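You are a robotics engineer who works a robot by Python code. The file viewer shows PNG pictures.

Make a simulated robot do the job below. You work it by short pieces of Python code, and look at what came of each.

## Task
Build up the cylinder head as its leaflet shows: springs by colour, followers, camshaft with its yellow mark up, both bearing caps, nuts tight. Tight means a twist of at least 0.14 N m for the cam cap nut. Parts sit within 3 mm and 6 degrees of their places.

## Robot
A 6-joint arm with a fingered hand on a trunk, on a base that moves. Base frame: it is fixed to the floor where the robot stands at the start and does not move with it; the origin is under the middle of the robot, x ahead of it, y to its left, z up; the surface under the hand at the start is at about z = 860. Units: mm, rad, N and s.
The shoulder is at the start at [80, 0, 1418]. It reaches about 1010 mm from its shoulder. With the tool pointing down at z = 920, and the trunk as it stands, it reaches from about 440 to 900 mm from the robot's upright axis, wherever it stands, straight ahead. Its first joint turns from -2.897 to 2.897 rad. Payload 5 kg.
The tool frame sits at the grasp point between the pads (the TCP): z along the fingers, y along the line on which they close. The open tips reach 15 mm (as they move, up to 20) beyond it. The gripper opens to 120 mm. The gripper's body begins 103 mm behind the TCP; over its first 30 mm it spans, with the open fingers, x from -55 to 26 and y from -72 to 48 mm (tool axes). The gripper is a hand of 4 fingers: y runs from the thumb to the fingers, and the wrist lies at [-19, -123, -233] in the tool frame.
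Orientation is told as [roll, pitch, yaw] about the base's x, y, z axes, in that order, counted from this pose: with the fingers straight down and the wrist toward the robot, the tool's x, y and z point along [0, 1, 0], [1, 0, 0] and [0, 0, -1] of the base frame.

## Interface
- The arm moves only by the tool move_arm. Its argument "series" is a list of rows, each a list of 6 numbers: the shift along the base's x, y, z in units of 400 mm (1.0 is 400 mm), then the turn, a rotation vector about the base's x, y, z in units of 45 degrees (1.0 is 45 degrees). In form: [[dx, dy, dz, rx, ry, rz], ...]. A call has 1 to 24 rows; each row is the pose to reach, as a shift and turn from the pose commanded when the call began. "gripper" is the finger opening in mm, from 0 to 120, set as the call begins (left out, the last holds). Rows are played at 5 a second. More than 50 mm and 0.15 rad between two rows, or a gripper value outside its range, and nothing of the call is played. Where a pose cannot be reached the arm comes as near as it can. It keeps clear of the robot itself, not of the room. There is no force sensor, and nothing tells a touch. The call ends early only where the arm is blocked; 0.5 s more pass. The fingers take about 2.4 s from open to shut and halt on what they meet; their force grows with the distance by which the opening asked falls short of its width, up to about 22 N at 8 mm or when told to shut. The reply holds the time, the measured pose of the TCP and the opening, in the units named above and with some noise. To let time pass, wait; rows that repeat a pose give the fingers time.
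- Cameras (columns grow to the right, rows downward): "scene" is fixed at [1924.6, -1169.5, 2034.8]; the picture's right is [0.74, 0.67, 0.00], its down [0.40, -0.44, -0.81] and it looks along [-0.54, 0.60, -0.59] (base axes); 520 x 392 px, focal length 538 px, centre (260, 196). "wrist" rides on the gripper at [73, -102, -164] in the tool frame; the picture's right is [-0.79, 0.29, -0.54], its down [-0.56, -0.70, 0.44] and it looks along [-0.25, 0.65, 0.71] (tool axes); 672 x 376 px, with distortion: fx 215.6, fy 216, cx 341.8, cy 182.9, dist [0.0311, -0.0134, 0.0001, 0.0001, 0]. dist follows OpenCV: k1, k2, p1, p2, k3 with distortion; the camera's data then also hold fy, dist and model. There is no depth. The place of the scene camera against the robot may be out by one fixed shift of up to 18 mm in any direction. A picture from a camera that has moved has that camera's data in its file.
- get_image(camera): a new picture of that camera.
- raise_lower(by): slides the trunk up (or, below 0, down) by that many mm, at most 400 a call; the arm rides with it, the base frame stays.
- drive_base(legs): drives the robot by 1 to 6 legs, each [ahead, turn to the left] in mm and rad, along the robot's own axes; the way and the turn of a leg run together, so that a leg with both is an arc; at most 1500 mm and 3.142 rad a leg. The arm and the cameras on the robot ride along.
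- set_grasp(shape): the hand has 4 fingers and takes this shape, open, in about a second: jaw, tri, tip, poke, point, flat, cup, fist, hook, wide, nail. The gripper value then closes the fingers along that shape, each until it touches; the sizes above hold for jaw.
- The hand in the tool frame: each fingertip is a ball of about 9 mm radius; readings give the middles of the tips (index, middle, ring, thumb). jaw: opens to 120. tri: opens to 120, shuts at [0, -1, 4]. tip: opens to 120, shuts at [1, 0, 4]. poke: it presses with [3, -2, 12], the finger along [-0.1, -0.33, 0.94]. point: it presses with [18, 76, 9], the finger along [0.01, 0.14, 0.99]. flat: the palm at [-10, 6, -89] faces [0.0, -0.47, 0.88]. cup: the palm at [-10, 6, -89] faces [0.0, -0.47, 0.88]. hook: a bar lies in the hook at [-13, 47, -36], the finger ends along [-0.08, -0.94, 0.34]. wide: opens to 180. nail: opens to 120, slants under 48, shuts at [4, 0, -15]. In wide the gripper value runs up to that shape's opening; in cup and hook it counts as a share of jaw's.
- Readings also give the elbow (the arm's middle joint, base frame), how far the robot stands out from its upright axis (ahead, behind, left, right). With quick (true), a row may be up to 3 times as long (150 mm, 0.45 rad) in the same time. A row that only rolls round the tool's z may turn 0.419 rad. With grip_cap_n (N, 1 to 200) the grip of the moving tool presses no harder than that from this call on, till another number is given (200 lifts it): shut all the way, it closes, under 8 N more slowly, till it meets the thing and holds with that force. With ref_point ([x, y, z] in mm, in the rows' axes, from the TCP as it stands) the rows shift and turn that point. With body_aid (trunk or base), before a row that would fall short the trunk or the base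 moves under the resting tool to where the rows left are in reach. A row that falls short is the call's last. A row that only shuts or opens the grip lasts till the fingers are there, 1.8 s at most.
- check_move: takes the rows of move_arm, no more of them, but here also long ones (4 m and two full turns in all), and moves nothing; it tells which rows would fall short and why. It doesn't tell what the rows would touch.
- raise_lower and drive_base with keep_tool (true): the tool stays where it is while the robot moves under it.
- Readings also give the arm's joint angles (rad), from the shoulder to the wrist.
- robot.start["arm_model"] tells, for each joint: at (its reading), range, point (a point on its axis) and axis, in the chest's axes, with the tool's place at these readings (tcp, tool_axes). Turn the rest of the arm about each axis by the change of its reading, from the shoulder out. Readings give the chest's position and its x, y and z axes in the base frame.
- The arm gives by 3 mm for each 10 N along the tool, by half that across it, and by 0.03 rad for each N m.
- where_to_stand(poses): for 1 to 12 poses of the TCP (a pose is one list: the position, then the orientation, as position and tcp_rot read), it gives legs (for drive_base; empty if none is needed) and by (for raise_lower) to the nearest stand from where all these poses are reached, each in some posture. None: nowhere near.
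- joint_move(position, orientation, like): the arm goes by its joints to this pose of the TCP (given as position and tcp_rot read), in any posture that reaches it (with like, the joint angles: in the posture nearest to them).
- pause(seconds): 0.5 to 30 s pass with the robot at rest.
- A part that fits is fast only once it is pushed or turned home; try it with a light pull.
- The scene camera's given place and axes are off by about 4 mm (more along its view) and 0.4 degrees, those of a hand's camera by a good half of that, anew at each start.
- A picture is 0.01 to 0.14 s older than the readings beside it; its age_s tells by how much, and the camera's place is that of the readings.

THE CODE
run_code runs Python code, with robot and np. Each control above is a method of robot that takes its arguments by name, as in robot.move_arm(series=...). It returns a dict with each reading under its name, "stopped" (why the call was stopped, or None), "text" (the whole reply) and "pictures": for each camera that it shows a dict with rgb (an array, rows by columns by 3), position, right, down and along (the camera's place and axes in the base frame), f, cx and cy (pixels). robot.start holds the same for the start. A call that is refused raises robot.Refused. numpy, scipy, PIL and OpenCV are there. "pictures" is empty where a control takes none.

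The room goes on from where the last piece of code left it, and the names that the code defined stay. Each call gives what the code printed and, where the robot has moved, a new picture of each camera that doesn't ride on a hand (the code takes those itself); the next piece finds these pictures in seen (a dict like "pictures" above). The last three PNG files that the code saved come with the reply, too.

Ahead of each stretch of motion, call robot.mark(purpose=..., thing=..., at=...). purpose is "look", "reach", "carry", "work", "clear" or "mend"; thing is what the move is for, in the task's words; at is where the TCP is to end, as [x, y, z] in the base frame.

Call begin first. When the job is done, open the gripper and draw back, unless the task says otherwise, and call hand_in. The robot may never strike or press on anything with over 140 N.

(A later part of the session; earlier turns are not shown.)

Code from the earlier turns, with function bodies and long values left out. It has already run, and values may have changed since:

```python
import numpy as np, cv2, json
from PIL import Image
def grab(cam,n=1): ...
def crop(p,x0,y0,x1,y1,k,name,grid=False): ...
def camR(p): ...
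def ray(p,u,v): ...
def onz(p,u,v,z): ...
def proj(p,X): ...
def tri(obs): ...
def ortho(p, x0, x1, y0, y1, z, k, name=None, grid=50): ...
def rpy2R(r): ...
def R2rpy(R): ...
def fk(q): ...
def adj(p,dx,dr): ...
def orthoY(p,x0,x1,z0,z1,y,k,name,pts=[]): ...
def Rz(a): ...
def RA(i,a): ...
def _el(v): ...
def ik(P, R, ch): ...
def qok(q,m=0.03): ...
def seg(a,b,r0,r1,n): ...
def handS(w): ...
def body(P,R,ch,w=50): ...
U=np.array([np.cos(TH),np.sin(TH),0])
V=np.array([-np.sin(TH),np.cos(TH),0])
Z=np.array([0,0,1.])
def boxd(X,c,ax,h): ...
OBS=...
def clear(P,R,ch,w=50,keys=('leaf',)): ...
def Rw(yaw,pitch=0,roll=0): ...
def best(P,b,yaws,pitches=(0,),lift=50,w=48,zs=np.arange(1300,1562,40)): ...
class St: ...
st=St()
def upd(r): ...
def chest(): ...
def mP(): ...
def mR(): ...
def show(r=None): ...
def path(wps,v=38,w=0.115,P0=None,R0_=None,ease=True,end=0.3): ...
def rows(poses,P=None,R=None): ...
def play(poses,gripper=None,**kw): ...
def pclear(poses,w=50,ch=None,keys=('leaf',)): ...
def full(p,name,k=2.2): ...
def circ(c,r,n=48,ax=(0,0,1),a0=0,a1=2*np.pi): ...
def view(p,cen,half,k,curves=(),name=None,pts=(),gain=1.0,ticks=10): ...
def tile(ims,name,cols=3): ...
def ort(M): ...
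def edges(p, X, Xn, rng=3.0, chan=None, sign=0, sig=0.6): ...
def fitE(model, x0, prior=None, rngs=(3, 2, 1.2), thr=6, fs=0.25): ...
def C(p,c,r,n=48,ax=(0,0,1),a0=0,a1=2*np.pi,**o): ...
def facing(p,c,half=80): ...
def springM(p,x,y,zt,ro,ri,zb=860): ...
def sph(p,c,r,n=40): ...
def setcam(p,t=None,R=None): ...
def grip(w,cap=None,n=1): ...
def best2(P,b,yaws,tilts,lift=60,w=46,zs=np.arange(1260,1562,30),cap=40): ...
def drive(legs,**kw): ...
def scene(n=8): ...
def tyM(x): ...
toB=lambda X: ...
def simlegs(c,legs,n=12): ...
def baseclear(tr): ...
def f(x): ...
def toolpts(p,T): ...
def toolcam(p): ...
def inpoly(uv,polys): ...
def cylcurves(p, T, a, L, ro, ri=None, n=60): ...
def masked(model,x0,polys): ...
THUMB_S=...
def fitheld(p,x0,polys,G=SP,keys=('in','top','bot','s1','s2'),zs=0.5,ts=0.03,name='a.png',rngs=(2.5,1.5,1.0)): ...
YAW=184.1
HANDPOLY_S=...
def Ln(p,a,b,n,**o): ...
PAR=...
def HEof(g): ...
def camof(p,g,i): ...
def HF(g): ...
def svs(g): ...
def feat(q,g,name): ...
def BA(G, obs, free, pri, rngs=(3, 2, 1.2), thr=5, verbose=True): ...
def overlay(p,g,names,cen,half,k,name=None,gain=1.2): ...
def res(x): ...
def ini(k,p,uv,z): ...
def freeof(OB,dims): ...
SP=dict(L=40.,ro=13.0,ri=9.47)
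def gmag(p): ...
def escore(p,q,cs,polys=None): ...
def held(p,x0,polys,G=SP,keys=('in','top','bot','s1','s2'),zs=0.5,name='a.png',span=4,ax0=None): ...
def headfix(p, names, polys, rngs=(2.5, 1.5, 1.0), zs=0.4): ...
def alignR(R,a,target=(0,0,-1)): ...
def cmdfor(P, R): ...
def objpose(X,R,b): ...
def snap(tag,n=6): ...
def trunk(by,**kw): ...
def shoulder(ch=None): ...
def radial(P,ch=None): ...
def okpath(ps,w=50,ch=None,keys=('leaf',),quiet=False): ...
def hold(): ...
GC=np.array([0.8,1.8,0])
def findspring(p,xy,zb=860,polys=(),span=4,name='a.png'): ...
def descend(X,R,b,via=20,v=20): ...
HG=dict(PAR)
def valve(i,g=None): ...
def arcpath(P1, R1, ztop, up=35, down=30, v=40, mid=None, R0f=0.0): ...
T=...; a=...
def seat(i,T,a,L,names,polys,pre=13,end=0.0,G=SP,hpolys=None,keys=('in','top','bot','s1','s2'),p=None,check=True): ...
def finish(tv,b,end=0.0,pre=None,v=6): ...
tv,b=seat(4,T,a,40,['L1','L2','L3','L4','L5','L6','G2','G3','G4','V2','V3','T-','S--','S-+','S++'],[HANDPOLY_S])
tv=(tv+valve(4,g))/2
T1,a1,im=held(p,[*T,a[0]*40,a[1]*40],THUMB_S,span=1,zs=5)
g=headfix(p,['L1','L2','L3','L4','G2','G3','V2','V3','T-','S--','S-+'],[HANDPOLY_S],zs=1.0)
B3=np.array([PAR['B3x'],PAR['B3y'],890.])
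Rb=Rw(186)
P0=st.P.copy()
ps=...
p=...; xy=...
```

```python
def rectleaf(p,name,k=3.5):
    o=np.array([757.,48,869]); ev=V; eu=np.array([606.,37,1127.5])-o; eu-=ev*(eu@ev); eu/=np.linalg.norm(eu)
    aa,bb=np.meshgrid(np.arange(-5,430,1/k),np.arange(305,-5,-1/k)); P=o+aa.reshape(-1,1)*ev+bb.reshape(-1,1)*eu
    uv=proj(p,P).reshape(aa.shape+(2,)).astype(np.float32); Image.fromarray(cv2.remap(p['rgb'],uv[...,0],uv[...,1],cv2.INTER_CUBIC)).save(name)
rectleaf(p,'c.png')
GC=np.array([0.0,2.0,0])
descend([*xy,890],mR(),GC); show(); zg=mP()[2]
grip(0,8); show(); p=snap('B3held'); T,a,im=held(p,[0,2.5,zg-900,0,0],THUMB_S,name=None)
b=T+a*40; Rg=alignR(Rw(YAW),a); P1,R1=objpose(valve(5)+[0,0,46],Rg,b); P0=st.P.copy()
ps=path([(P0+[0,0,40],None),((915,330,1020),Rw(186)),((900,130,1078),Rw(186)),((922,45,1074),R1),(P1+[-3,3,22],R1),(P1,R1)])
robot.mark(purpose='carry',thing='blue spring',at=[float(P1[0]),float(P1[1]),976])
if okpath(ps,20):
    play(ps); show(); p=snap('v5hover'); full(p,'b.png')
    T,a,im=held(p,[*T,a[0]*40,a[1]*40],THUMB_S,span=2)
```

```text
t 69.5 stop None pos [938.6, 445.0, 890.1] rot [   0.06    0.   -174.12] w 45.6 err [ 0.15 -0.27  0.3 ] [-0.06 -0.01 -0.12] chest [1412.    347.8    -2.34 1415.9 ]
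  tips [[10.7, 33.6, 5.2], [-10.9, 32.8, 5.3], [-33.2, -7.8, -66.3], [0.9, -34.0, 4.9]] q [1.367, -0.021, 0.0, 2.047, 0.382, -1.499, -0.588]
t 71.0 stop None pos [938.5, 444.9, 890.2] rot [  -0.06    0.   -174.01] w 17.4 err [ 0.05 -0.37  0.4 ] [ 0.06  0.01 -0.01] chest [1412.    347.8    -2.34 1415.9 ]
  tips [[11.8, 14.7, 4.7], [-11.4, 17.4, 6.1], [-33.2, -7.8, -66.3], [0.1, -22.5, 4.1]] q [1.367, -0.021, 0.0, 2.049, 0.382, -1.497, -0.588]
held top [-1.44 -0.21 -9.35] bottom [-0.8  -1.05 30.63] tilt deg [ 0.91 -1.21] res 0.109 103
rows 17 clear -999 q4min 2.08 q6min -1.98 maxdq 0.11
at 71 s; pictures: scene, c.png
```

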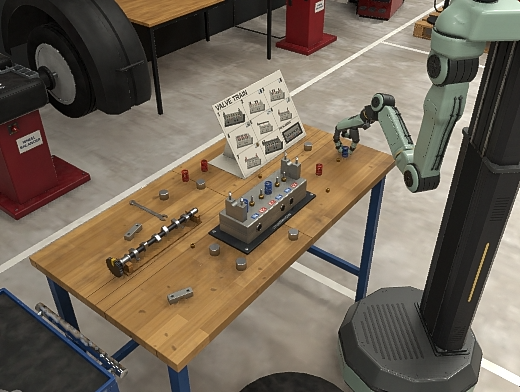

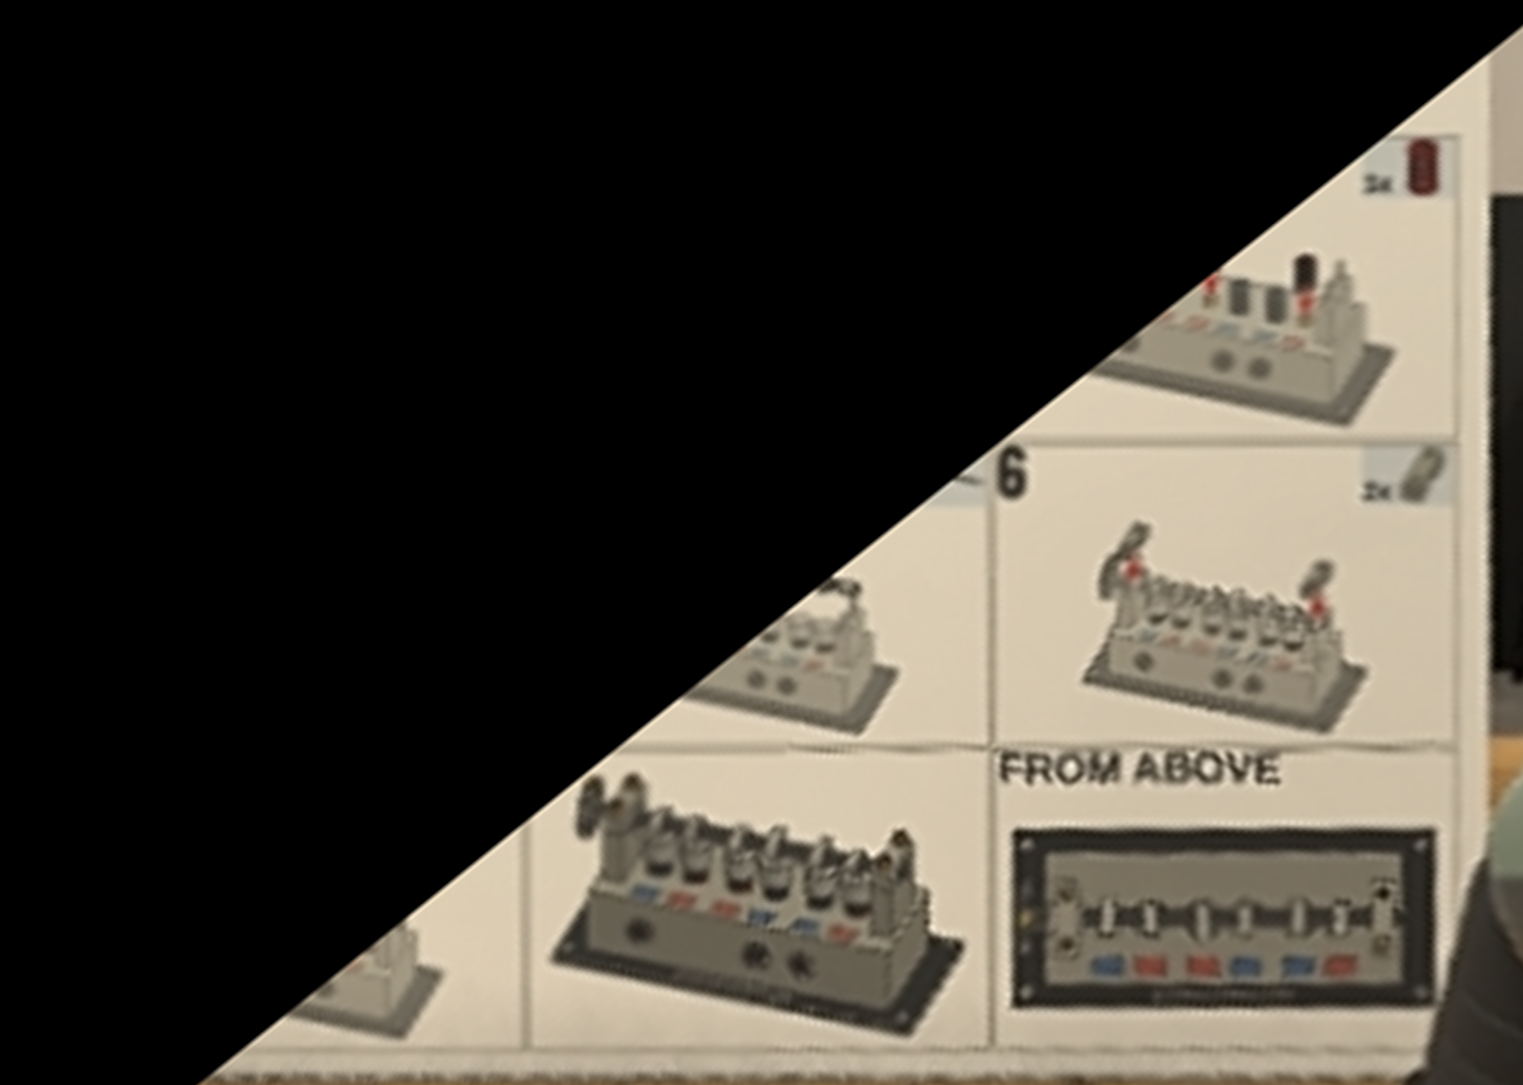

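```python
ps=path([(P0+[0,0,40],None),((905,330,1015),Rw(186)),((885,130,1074),Rw(186)),((915,42,1070),R1),(P1+[-3,3,22],R1),(P1,R1)])
if okpath(ps,20):
    play(ps); show(); p=snap('v5hover'); full(p,'b.png')
    T,a,im=held(p,[*T,a[0]*40,a[1]*40],THUMB_S,span=3)
```

```text
rows 18 clear 46 q4min 2.08 q6min -1.95 maxdq 0.11
t 75.0 stop None pos [947.7, 7.0, 1022.7] rot [  -0.74   -1.32 -175.55] w 16.5 err [ 0.2  -0.58  0.37] [-0.12  0.1   0.33] chest [1412.    347.6    -2.34 1415.9 ]
  tips [[11.2, 13.7, 5.2], [-11.1, 16.9, 4.3], [-32.9, -4.6, -77.3], [0.5, -19.3, 2.9]] q [0.07, 0.215, 0.0, 2.194, -0.412, -1.834, 0.428]
held top [-1.11  1.27 -9.22] bottom [-2.41  0.56 30.75] tilt deg [-1.86 -1.01] res 0.096 101
at 75 s; pictures: scene, b.png, a.png
```

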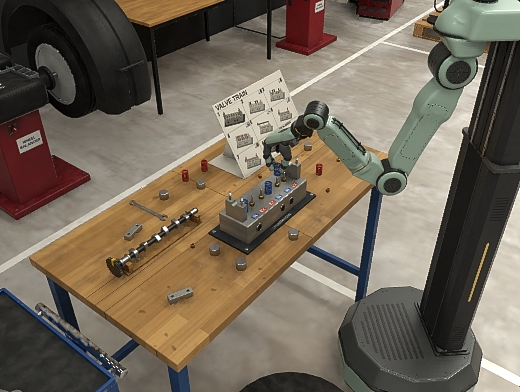

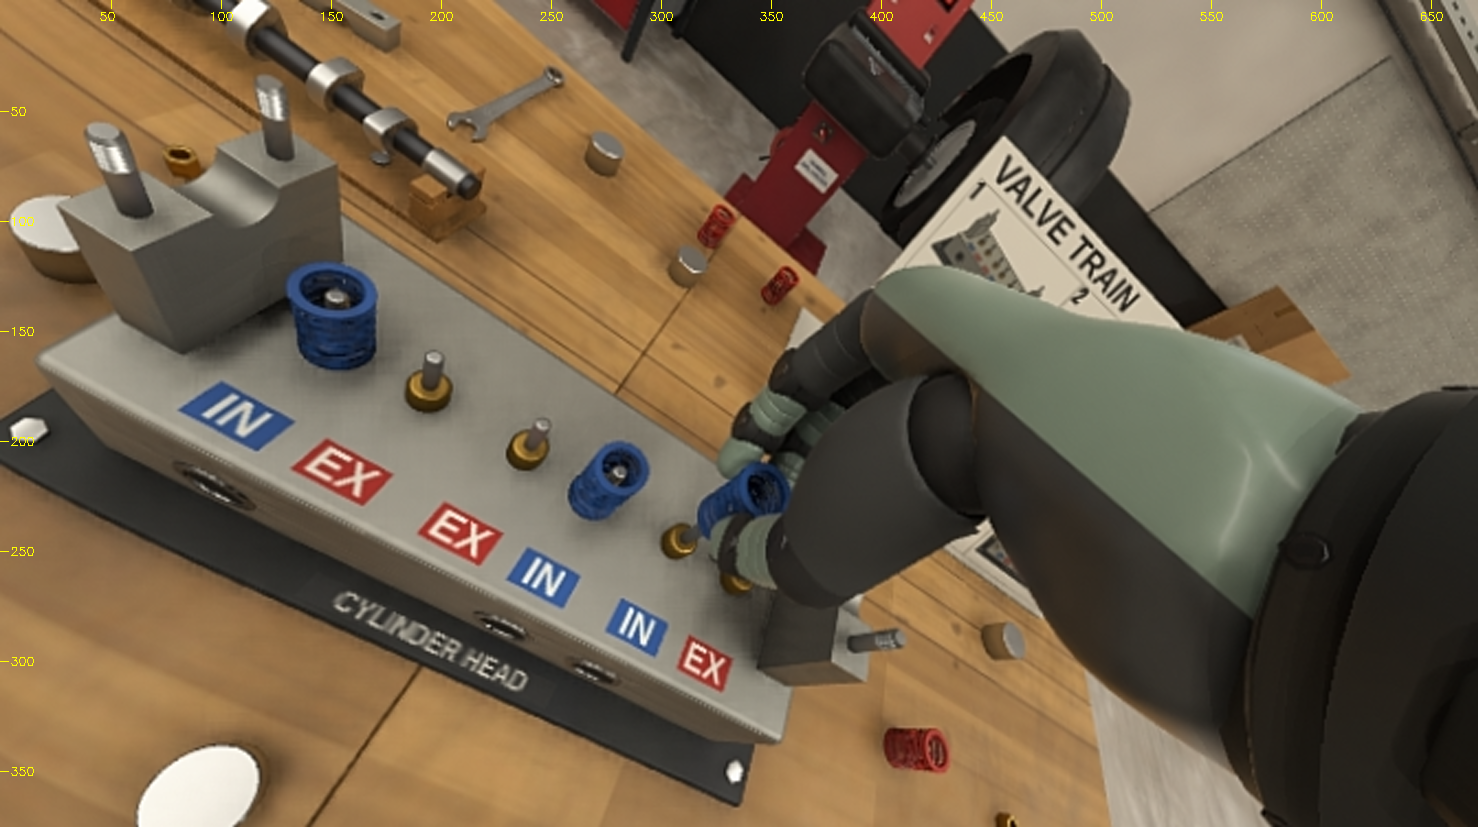

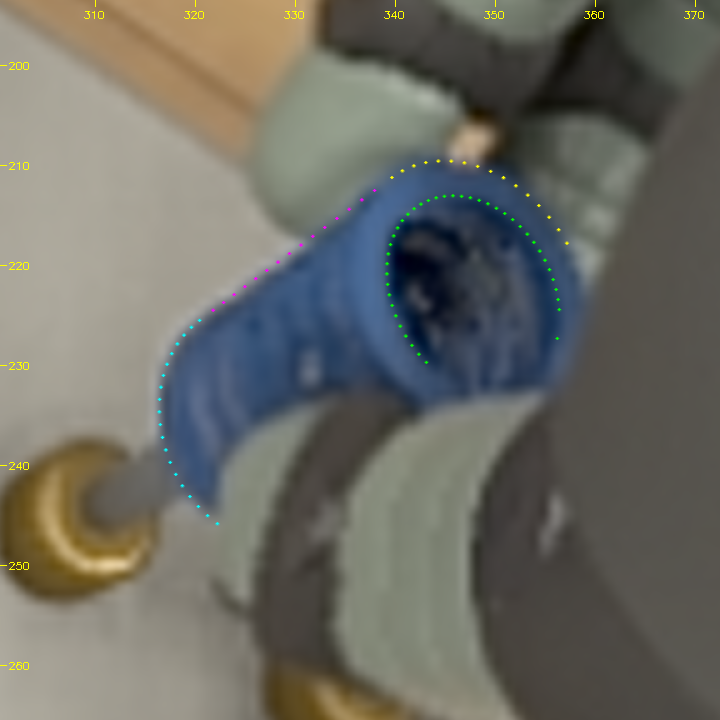

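```python
NM=['L1','L2','L3','L4','L5','L6','G2','G3','G5','V2','V3','T-','S--','S-+']
tv,b=seat(5,T,a,40,NM,[HANDPOLY_S])
p=snap('v5low'); T,a,im=held(p,[*T,a[0]*40,a[1]*40],THUMB_S,span=1,name=None); b=T+a*40
g=headfix(p,['L2','L3','L4','L5','L6','G2','G3','V2','V3'],[HANDPOLY_S]); tv=valve(5,g); d=mP()+mR()@b-tv; print('by picture',d)
if np.hypot(*d[:2])<2:
    finish(tv,b,0.0); p=snap('v5down'); T1,a1,im=held(p,[*T,a[0]*40,a[1]*40],THUMB_S,span=1,zs=5)
    g=headfix(p,['L2','L3','L4','L5','G2','G3','V2','V3'],[HANDPOLY_S],zs=1.0); d=mP()+mR()@(T1+a1*40)-valve(5,g); print('true off',d)
    if abs(d[2])<2.5:
        robot.mark(purpose='clear',thing='blue spring',at=[float(v) for v in st.P+[0,0,60]])
        grip(44); p=snap('v5rel'); view(p,st.P,50,8,[],'b.png',gain=1.3);
```

```text
res [('v5hover', 274, 0.19)]
head [952.3, -61.56, 945.32, 4.05]
off at hover [-1.14  1.43 46.69]
off at pre [ 1.33  1.3  12.99]
held top [-0.96  1.2  -9.47] bottom [-2.17 -0.14 30.49] tilt deg [-1.73 -1.91] res 0.118 97
res [('v5low', 147, 0.19)]
head [952.2, -60.31, 945.91, 3.85]
by picture [ 1.91 -0.14 12.65]
t 77.7 stop None pos [947.3, 6.3, 975.8] rot [   1.6    -0.8  -175.73] w 15.0 err [ 0.84 -1.37 -0.3 ] [ 0.15 -0.09  0.21] chest [1412.1   347.7    -2.34 1415.9 ]
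  tips [[11.5, 14.2, 4.8], [-11.7, 16.4, 4.3], [-32.9, -4.6, -77.3], [0.5, -19.3, 2.9]] q [0.093, 0.133, 0.0, 2.136, -0.356, -1.691, 0.496]
off at end [-0.59 -1.94 -0.65]
held top [-0.85  1.19 -9.52] bottom [-1.54 -0.77 30.43] tilt deg [-0.98 -2.81] res 0.101 100
res [('v5down', 129, 0.19)]
head [952.56, -62.16, 945.47, 3.85]
true off [-0.28 -0.68 -0.14]
at 79 s; pictures: scene, a.png, b.png
```

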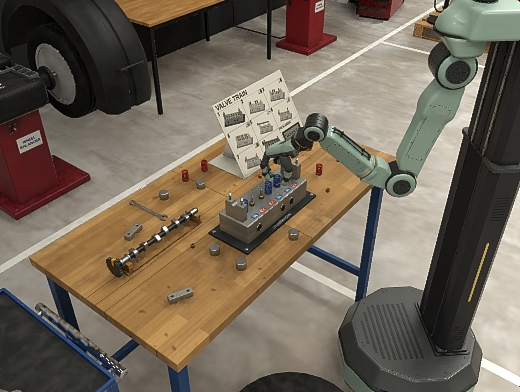

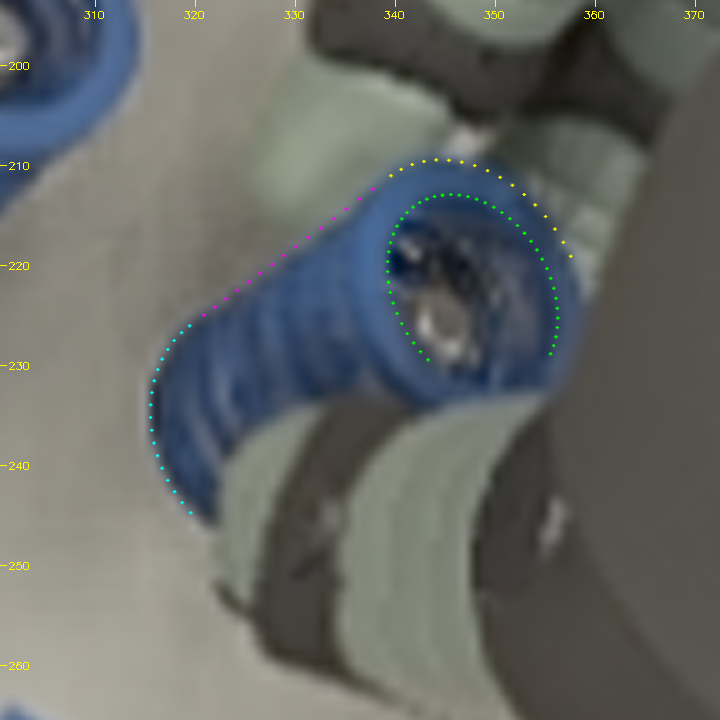

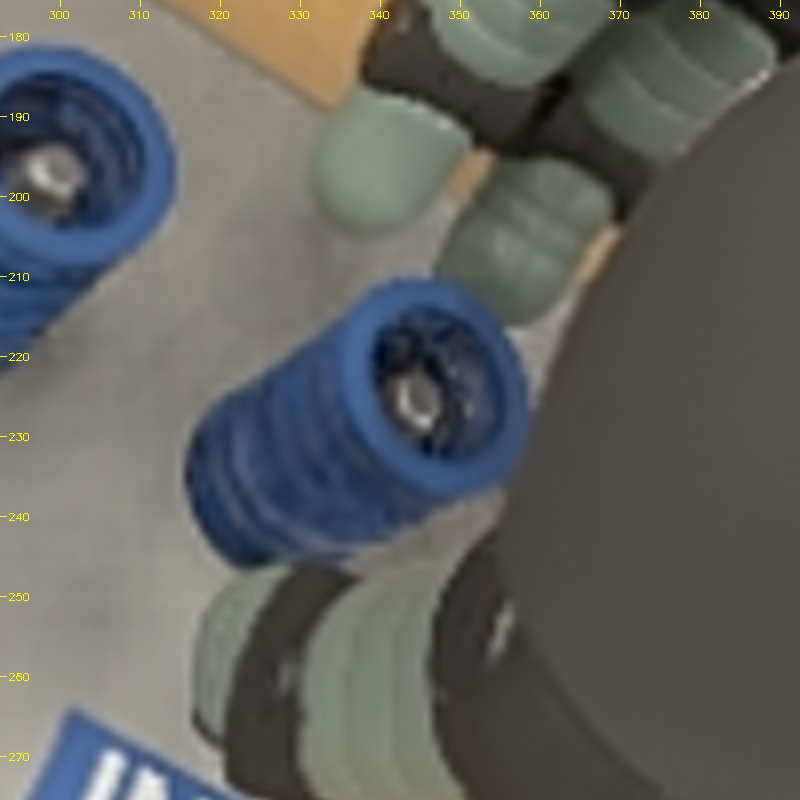

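```python
GCt=np.array([0.0,2.0,4.0])
R3=np.array([PAR['R3x'],PAR['R3y'],886.]); Rb=Rw(186,0,-23); P0=st.P.copy()
ps=path([(P0+[0,0,45],None),(P0+[-20,18,88],Rw(185,0,-4)),((915,125,1066),Rw(186,0,-12)),((932,235,1020),Rw(186,0,-20)),(R3-Rb@GCt+[0,-2,66],Rb),(R3-Rb@GCt+[0,0,44],Rb)])
def tower_clear(ps,w,held=None):
    H=HF(HG); out=[]
    for P,R in ps:
        S=handS(w); S=S[~((S[:,0]<-30)&(S[:,2]>-60))]; S=np.vstack([S,[(-35,20,-42,11),(-34,-5,-50,10),(-36,32,-65,11)]]); X=S[:,:3]@R.T+P; r=S[:,3]
        if held is not None: X=np.vstack([X,held[:,:3]@R.T+P]); r=np.r_[r,held[:,3]]
        c=min((boxd(X,H(sg*150,0,30),[U,V,Z],np.array([36,11,30]))-r).min() for sg in (-1,1))
        c=min(c,min((boxd(X,H(sg*150,sb*24,74),[U,V,Z],np.array([4,4,14]))-r).min() for sg in (-1,1) for sb in (-1,1)))
        c=min(c,(boxd(X,*OBS['head'])-r).min()); out.append(round(c))
    return out
print(tower_clear(ps,48), 'at v6',[tower_clear([(valve(6)+[0,0,26+h]-Rw(184,0,ro)@GCt,Rw(184,0,ro)) for h in (0,10,25,46)],w) for ro in (-18,-23) for w in (18,44)])
robot.mark(purpose='reach',thing='red spring',at=[float(v) for v in R3])
if okpath(ps,48) and min(tower_clear(ps,48))>4:
    play(ps,gripper=48); show(); p=snap('R3hover'); full(p,'b.png'); xy=findspring(p,R3)
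```

```text
[29, 36, 49, 38, 20, 32, 56, 83, 105, 106, 92, 84, 81] at v6 [[6, 6, 6, 13], [6, 6, 6, 13], [6, 6, 6, 13], [6, 6, 6, 13]]
rows 13 clear 34 q4min 2.16 q6min -1.97 maxdq 0.13
t 82.3 stop None pos [942.6, 270.1, 932.8] rot [ -22.8    -0.11 -174.18] w 47.2 err [ 0.62  0.87 -0.88] [-0.21  0.09 -0.18] chest [1412.2   347.7    -2.34 1415.9 ]
  tips [[11.4, 33.3, 4.4], [-10.8, 33.2, 5.2], [-33.5, -8.1, -65.9], [0.0, -33.3, 3.1]] q [0.532, -0.124, 0.0, 2.258, -0.419, -1.506, -0.075]
spring [939.51 270.87] shift [-0.32  0.3 ] 0.11 119
at 82 s; pictures: scene, b.png, a.png
```

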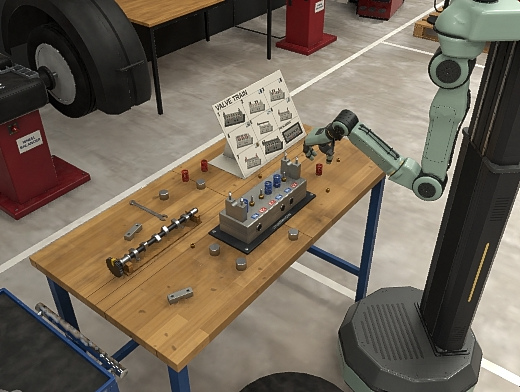

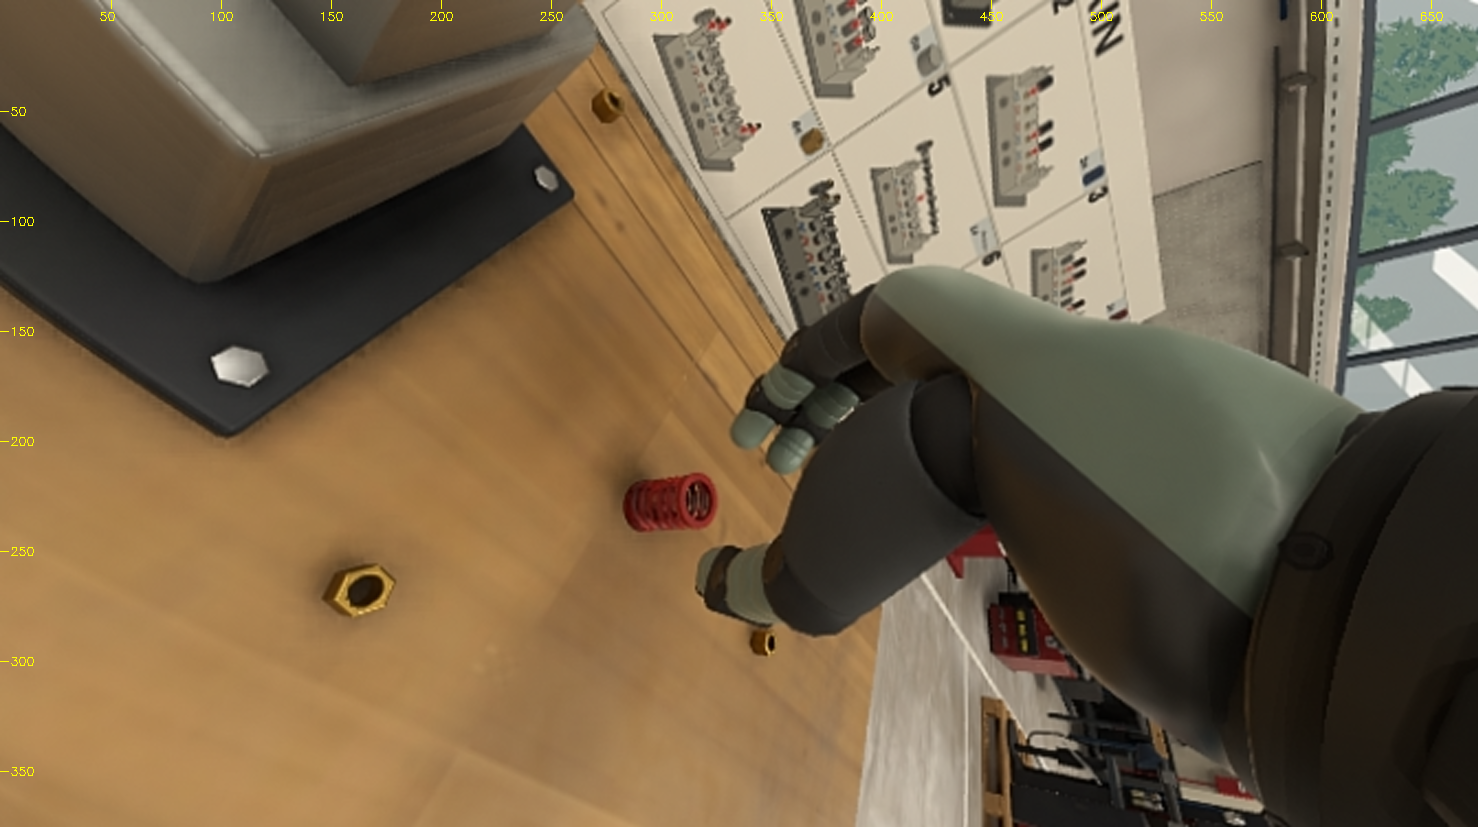

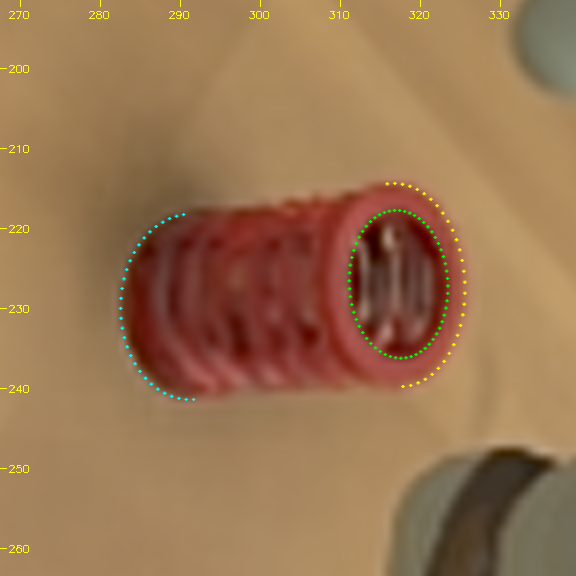

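```python
rectleaf(p,'c.png')
def inhand0(X,L,P,R):
    # expected top centre and slopes in the tool frame, for a thing standing with its bottom at X
    T=R.T@(np.array(X,float)+[0,0,L]-P); a=R.T@[0,0,-1.]; return [*T,a[0]/a[2]*40,a[1]/a[2]*40]
descend([*xy,886],mR(),GCt); show()
grip(0,8); show(); p=snap('R3held'); x0=inhand0([*xy,860],40,mP(),mR()); print(np.array(x0)); T,a,im=held(p,x0,THUMB_S,name='a.png')
b=T+a*40; Rg=alignR(Rw(YAW,0,-23),a); P1,R1=objpose(valve(6)+[0,0,46],Rg,b); P0=st.P.copy()
ps=path([(P0+[0,0,45],None),((925,225,1030),Rw(186,0,-23)),((915,125,1078),R1),((936,55,1072),R1),(P1+[-1,1,22],R1),(P1,R1)])
hs=np.array([(*(T+a*s),13) for s in (10,20,30)]+[(*(b+[x,y,0]),2) for x,y in ((12,0),(-12,0),(0,12),(0,-12))]); print(tower_clear(ps,20,hs))
robot.mark(purpose='carry',thing='red spring',at=[float(P1[0]),float(P1[1]),976])
if okpath(ps,20) and min(tower_clear(ps,20,hs))>4:
    play(ps); show(); p=snap('v6hover'); full(p,'b.png')
    T,a,im=held(p,[*T,a[0]/a[2]*40,a[1]/a[2]*40],THUMB_S,span=3)
```

```text
t 83.7 stop None pos [941.3, 267.9, 889.2] rot [ -22.8    -0.11 -174.18] w 47.2 err [ 0.26 -0.76 -1.37] [-0.21  0.09 -0.18] chest [1412.1   347.7    -2.34 1415.9 ]
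  tips [[11.4, 33.3, 4.4], [-10.8, 33.2, 5.2], [-33.5, -8.1, -65.9], [0.0, -33.3, 3.1]] q [0.529, -0.166, 0.0, 2.159, -0.429, -1.379, -0.012]
t 85.8 stop None pos [941.1, 267.8, 889.6] rot [ -22.63   -0.06 -174.24] w 17.0 err [ 0.06 -0.86 -0.97] [-0.37  0.02 -0.24] chest [1412.1   347.7    -2.34 1415.9 ]
  tips [[11.1, 14.9, 4.5], [-11.7, 14.6, 4.8], [-32.7, -7.8, -71.4], [0.4, -21.2, 3.3]] q [0.529, -0.166, 0.0, 2.161, -0.429, -1.379, -0.014]
[-6.97  1.29 -8.36 16.68 -0.04]
held top [-5.66 -0.96 -8.37] bottom [ 8.31 -0.67 29.11] tilt deg [20.01  0.42] res 0.101 100
[70, 78, 87, 96, 101, 93, 70, 40, 9, 11, 21, 13, 13]
rows 13 clear -999 q4min 2.09 q6min -2.02 maxdq 0.11
at 86 s; pictures: scene, c.png, a.png
```

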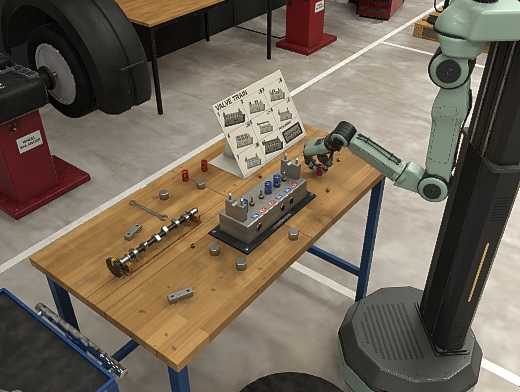

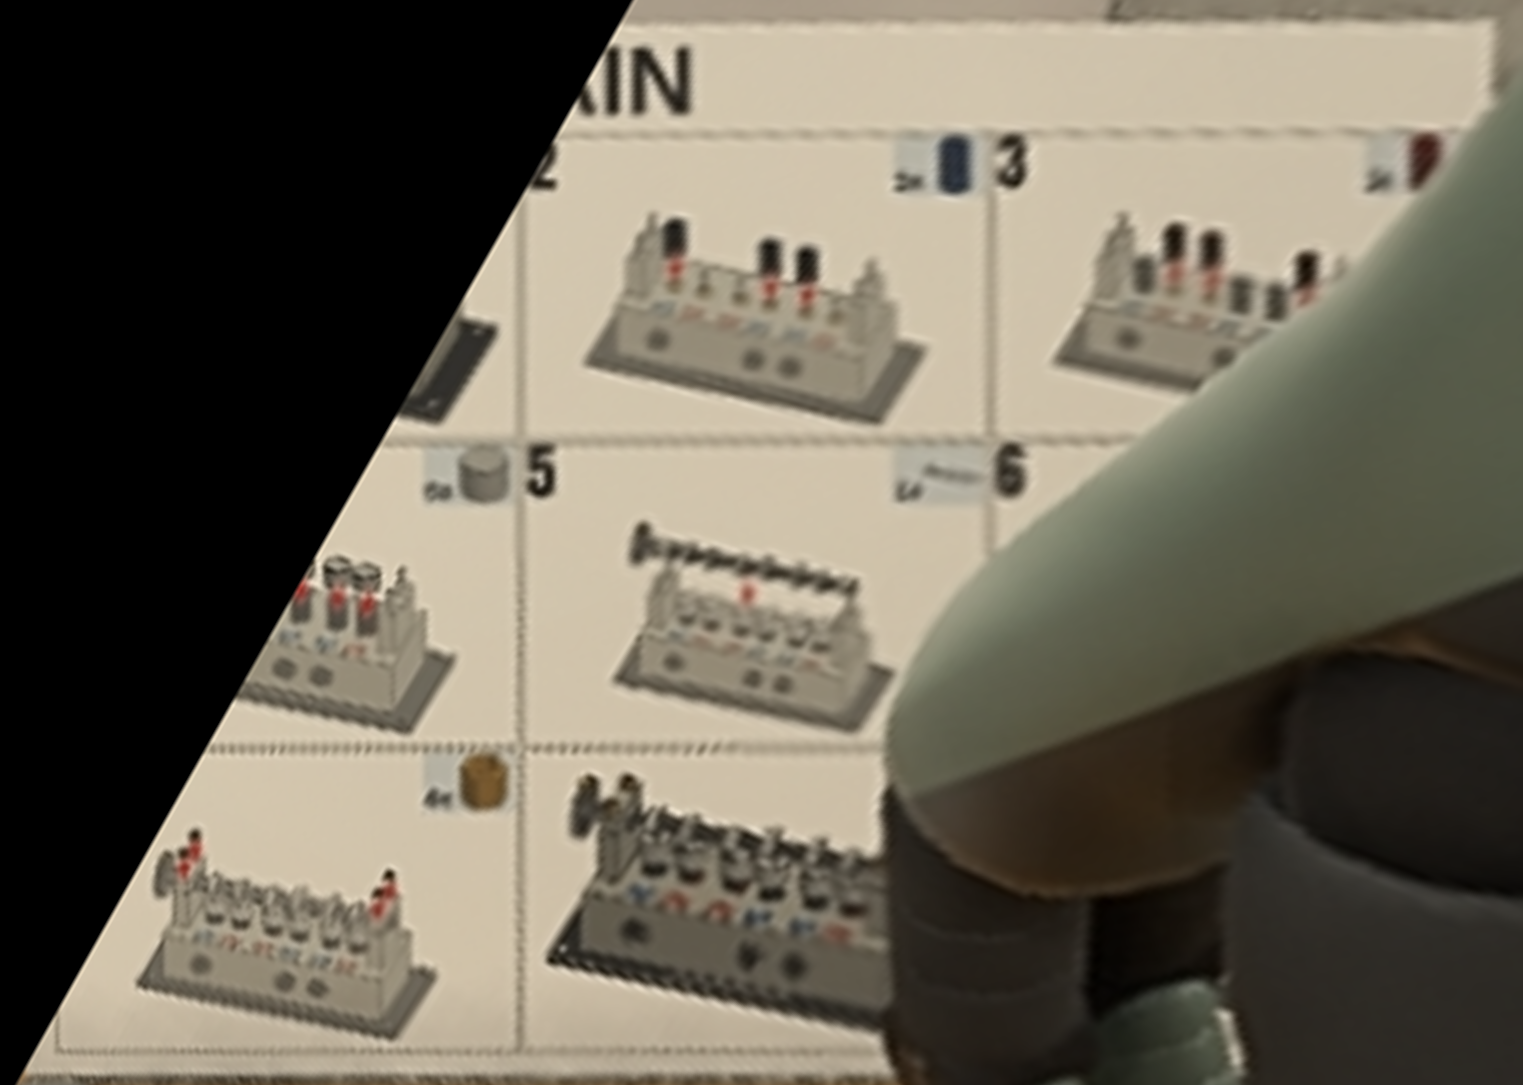

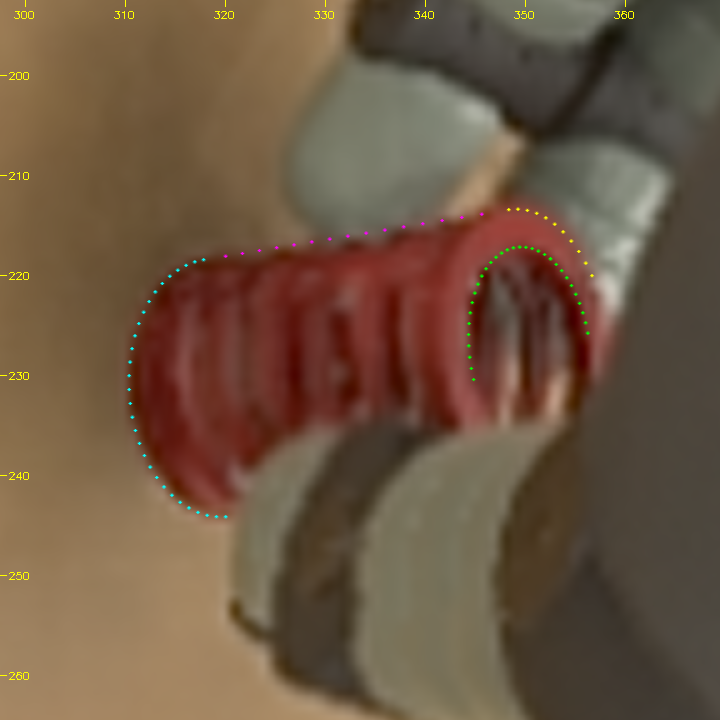

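```python
Ry=alignR(Rw(197,0,-23),a)
for xm in (885,870,860):
    ps=path([(P0+[0,0,45],None),((xm+12,225,1010),alignR(Rw(192,0,-23),a)),((xm,125,1068),Ry),((xm+35,52,1066),alignR(Rw(190,0,-23),a)),(P1+[-4,0,22],R1),(P1,R1)]); tc=tower_clear(ps,20,hs); print(xm,tc)
    if okpath(ps,20) and min(tc)>4: break
else: raise SystemExit
play(ps); show(); p=snap('v6hover'); full(p,'b.png')
T,a,im=held(p,[*T,a[0]/a[2]*40,a[1]/a[2]*40],THUMB_S,span=3)
```

```text
885 [70, 78, 83, 86, 95, 86, 61, 37, 11, 10, 22, 13, 13]
rows 13 clear -999 q4min 2.09 q6min -1.98 maxdq 0.12
870 [70, 78, 81, 80, 86, 99, 79, 57, 40, 19, 18, 20, 13, 13]
rows 14 clear -999 q4min 2.09 q6min -1.98 maxdq 0.11
860 [70, 78, 80, 76, 82, 99, 82, 61, 43, 27, 22, 20, 13, 13]
rows 14 clear 24 q4min 2.08 q6min -1.98 maxdq 0.1
t 89.1 stop None pos [943.9, 44.5, 1023.8] rot [ -20.8     0.52 -175.44] w 16.1 err [-0.4  -2.35  0.56] [-0.01 -0.05  0.22] chest [1412.2   347.6    -2.34 1415.9 ]
  tips [[11.1, 14.9, 4.5], [-11.0, 15.5, 4.8], [-32.2, -5.6, -77.8], [-0.2, -21.0, 3.0]] q [0.0, 0.278, 0.0, 2.086, -0.707, -1.936, 0.195]
held top [-5.3   0.01 -8.4 ] bottom [ 7.82 -1.01 29.37] tilt deg [18.79 -1.46] res 0.097 99
at 89 s; pictures: scene, b.png, a.png
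```

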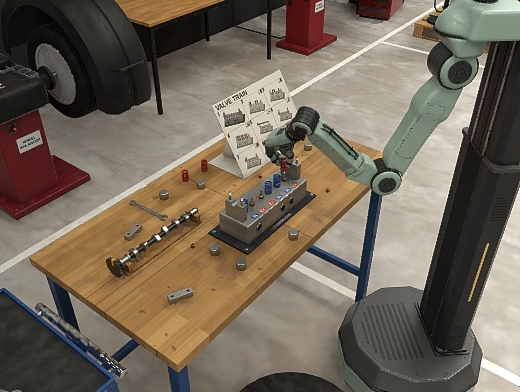

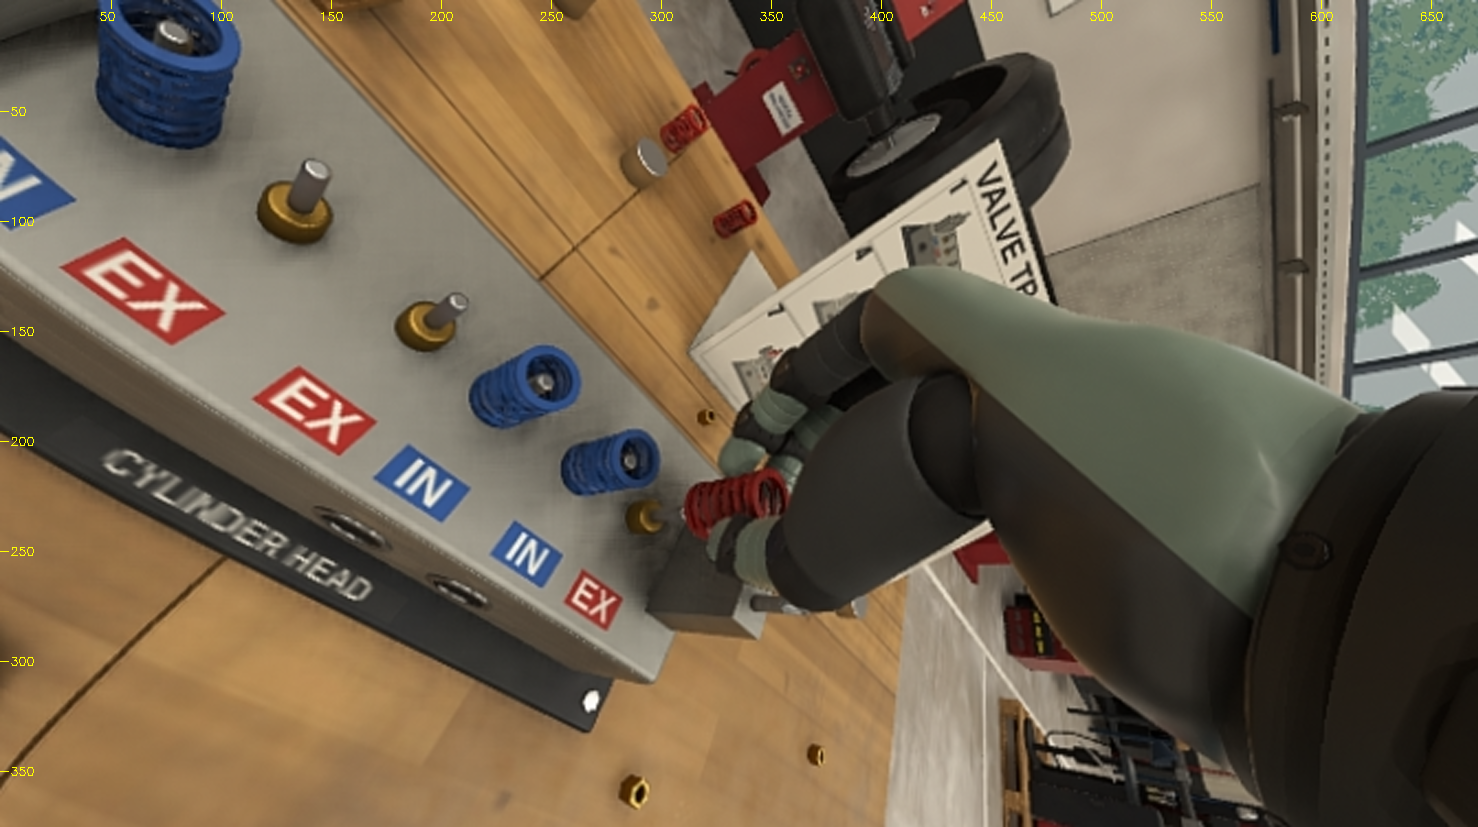

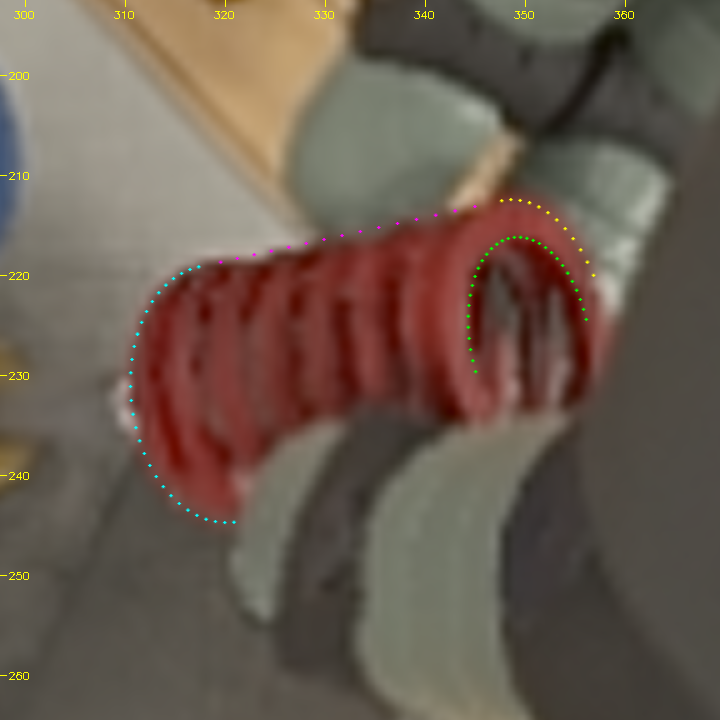

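```python
PAR['hz']=945.7; PAR['hth']=3.95
tv,b=seat(6,T,a,40,['L2','L3','L4','L5','L6','G2','G3','G6','V2','V3'],[HANDPOLY_S],pre=14)
p=snap('v6low'); T,a,im=held(p,[*T,a[0]/a[2]*40,a[1]/a[2]*40],THUMB_S,span=1); b=T+a*40; held(p,[*T,a[0]/a[2]*40,a[1]/a[2]*40],THUMB_S,span=1,zs=5,name=None)
g=headfix(p,['L2','L3','L4','L5','L6','G2','G3','V2','V3'],[HANDPOLY_S]); tv=valve(6,g); d=mP()+mR()@b-tv; print('by picture',d)
overlay(p,g,['L3','L4','L5','L6','G3','G6'],(260,210),(120,80),6,'b.png');
```

```text
res [('v6hover', 156, 0.21)]
head [952.21, -61.56, 945.04, 3.97]
off at hover [ 0.34 -0.46 48.53]
off at pre [ 1.11  1.35 12.94]
held top [-5.27  0.25 -8.26] bottom [ 6.64 -0.28 29.93] tilt deg [17.06 -0.76] res 0.129 95
held top [-5.65  0.93 -7.38] bottom [ 6.44  0.05 30.74] tilt deg [17.31 -1.25] res 0.112 94
res [('v6low', 153, 0.2)]
head [952.9, -61.91, 945.39, 3.95]
by picture [-0.44  2.93 12.47]
at 91 s; pictures: scene, a.png, b.png
```

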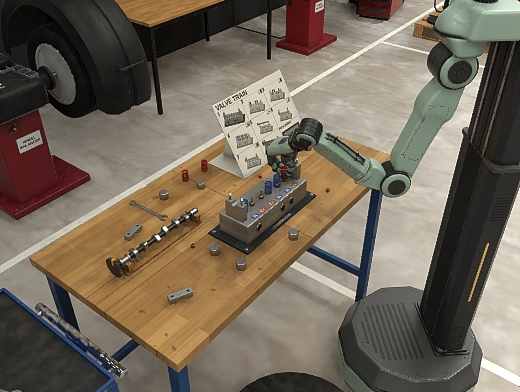

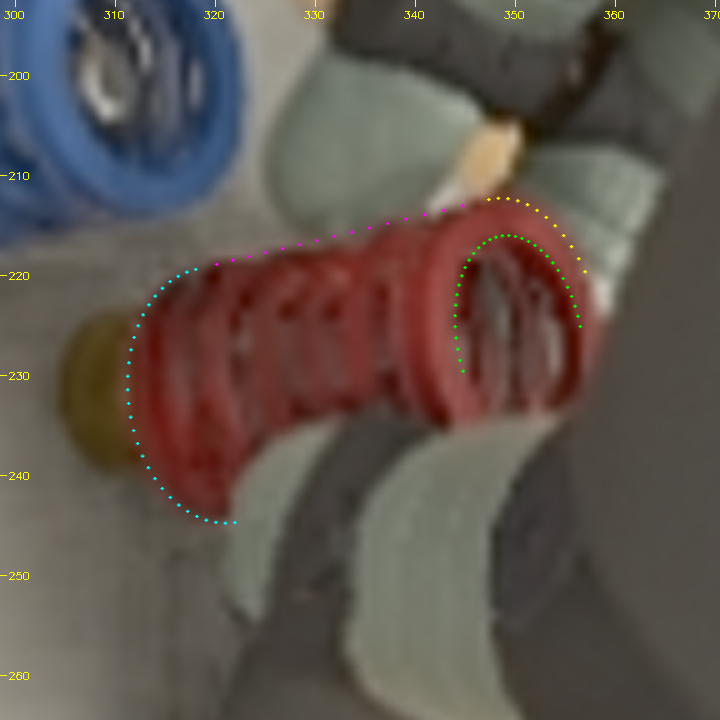

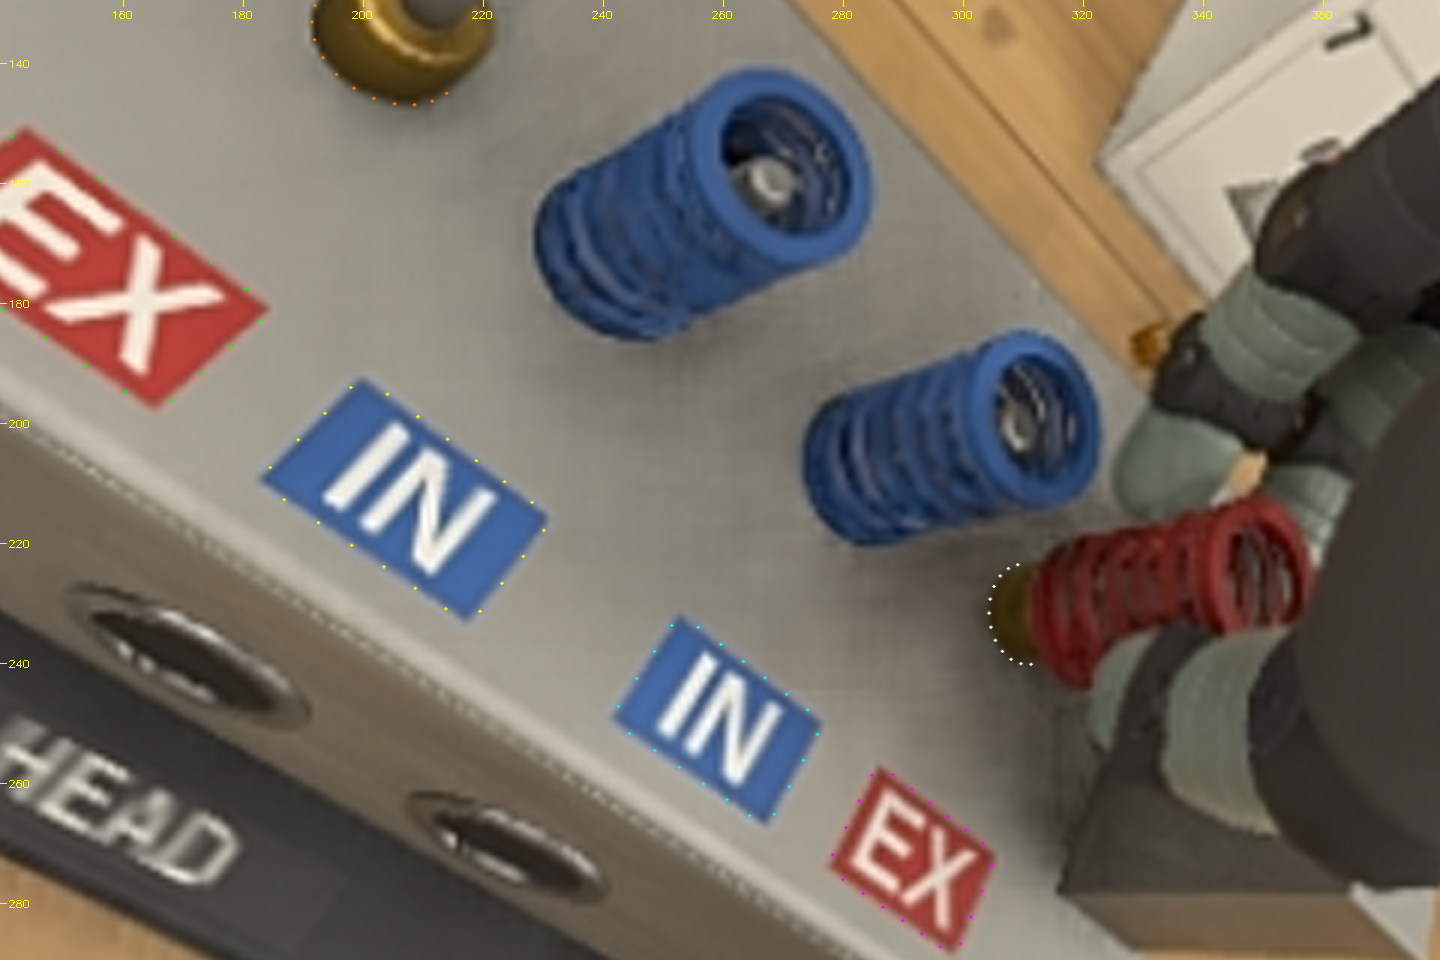

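```python
def finish(tv,b,end=0.0,v=6,lead=(0,0,0)):
    tv=tv+np.array(lead); d=mP()+mR()@b-tv; R=mR(); ps=[]
    if np.hypot(*d[:2])>0.35:
        ps.append(objpose(tv+[0,0,d[2]-0.5],R,b)); ps+=path([objpose(tv+[0,0,end],R,b)],v=v,P0=ps[0][0],R0_=ps[0][1])
    else: ps=path([objpose(tv+[0,0,end],R,b)],v=v)
    play(ps); show()
finish(tv,b,0.0,lead=(0,-0.3,0)); p=snap('v6down'); T1,a1,im=held(p,[*T,a[0]/a[2]*40,a[1]/a[2]*40],THUMB_S,span=1,zs=2)
g=headfix(p,['L3','L4','L5','L6','G3','V3'],[HANDPOLY_S],zs=1.0); d=mP()+mR()@(T1+a1*40)-valve(6,g); print('true off',d)
if abs(d[2])<2.5:
    robot.mark(purpose='clear',thing='red spring',at=[float(v) for v in st.P+[0,0,60]])
    grip(44); p=snap('v6rel'); view(p,st.P,50,8,[],'b.png',gain=1.3);
```

```text
t 92.0 stop None pos [945.7, 45.0, 976.3] rot [ -19.25   -1.38 -175.55] w 16.7 err [ 0.33 -0.03 -0.04] [ 0.1  -0.13  0.11] chest [1412.    347.6    -2.34 1415.9 ]
  tips [[11.7, 14.2, 5.4], [-11.9, 13.9, 5.9], [-32.2, -5.6, -77.8], [-0.2, -21.0, 3.0]] q [-0.005, 0.18, 0.0, 2.049, -0.677, -1.798, 0.316]
held top [-4.56 -0.18 -8.93] bottom [ 6.15 -0.35 29.61] tilt deg [15.34 -0.25] res 0.099 92
res [('v6down', 107, 0.19)]
head [952.29, -61.18, 945.29, 3.95]
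true off [0.3  0.36 1.03]
at 94 s; pictures: scene, a.png, b.png
```

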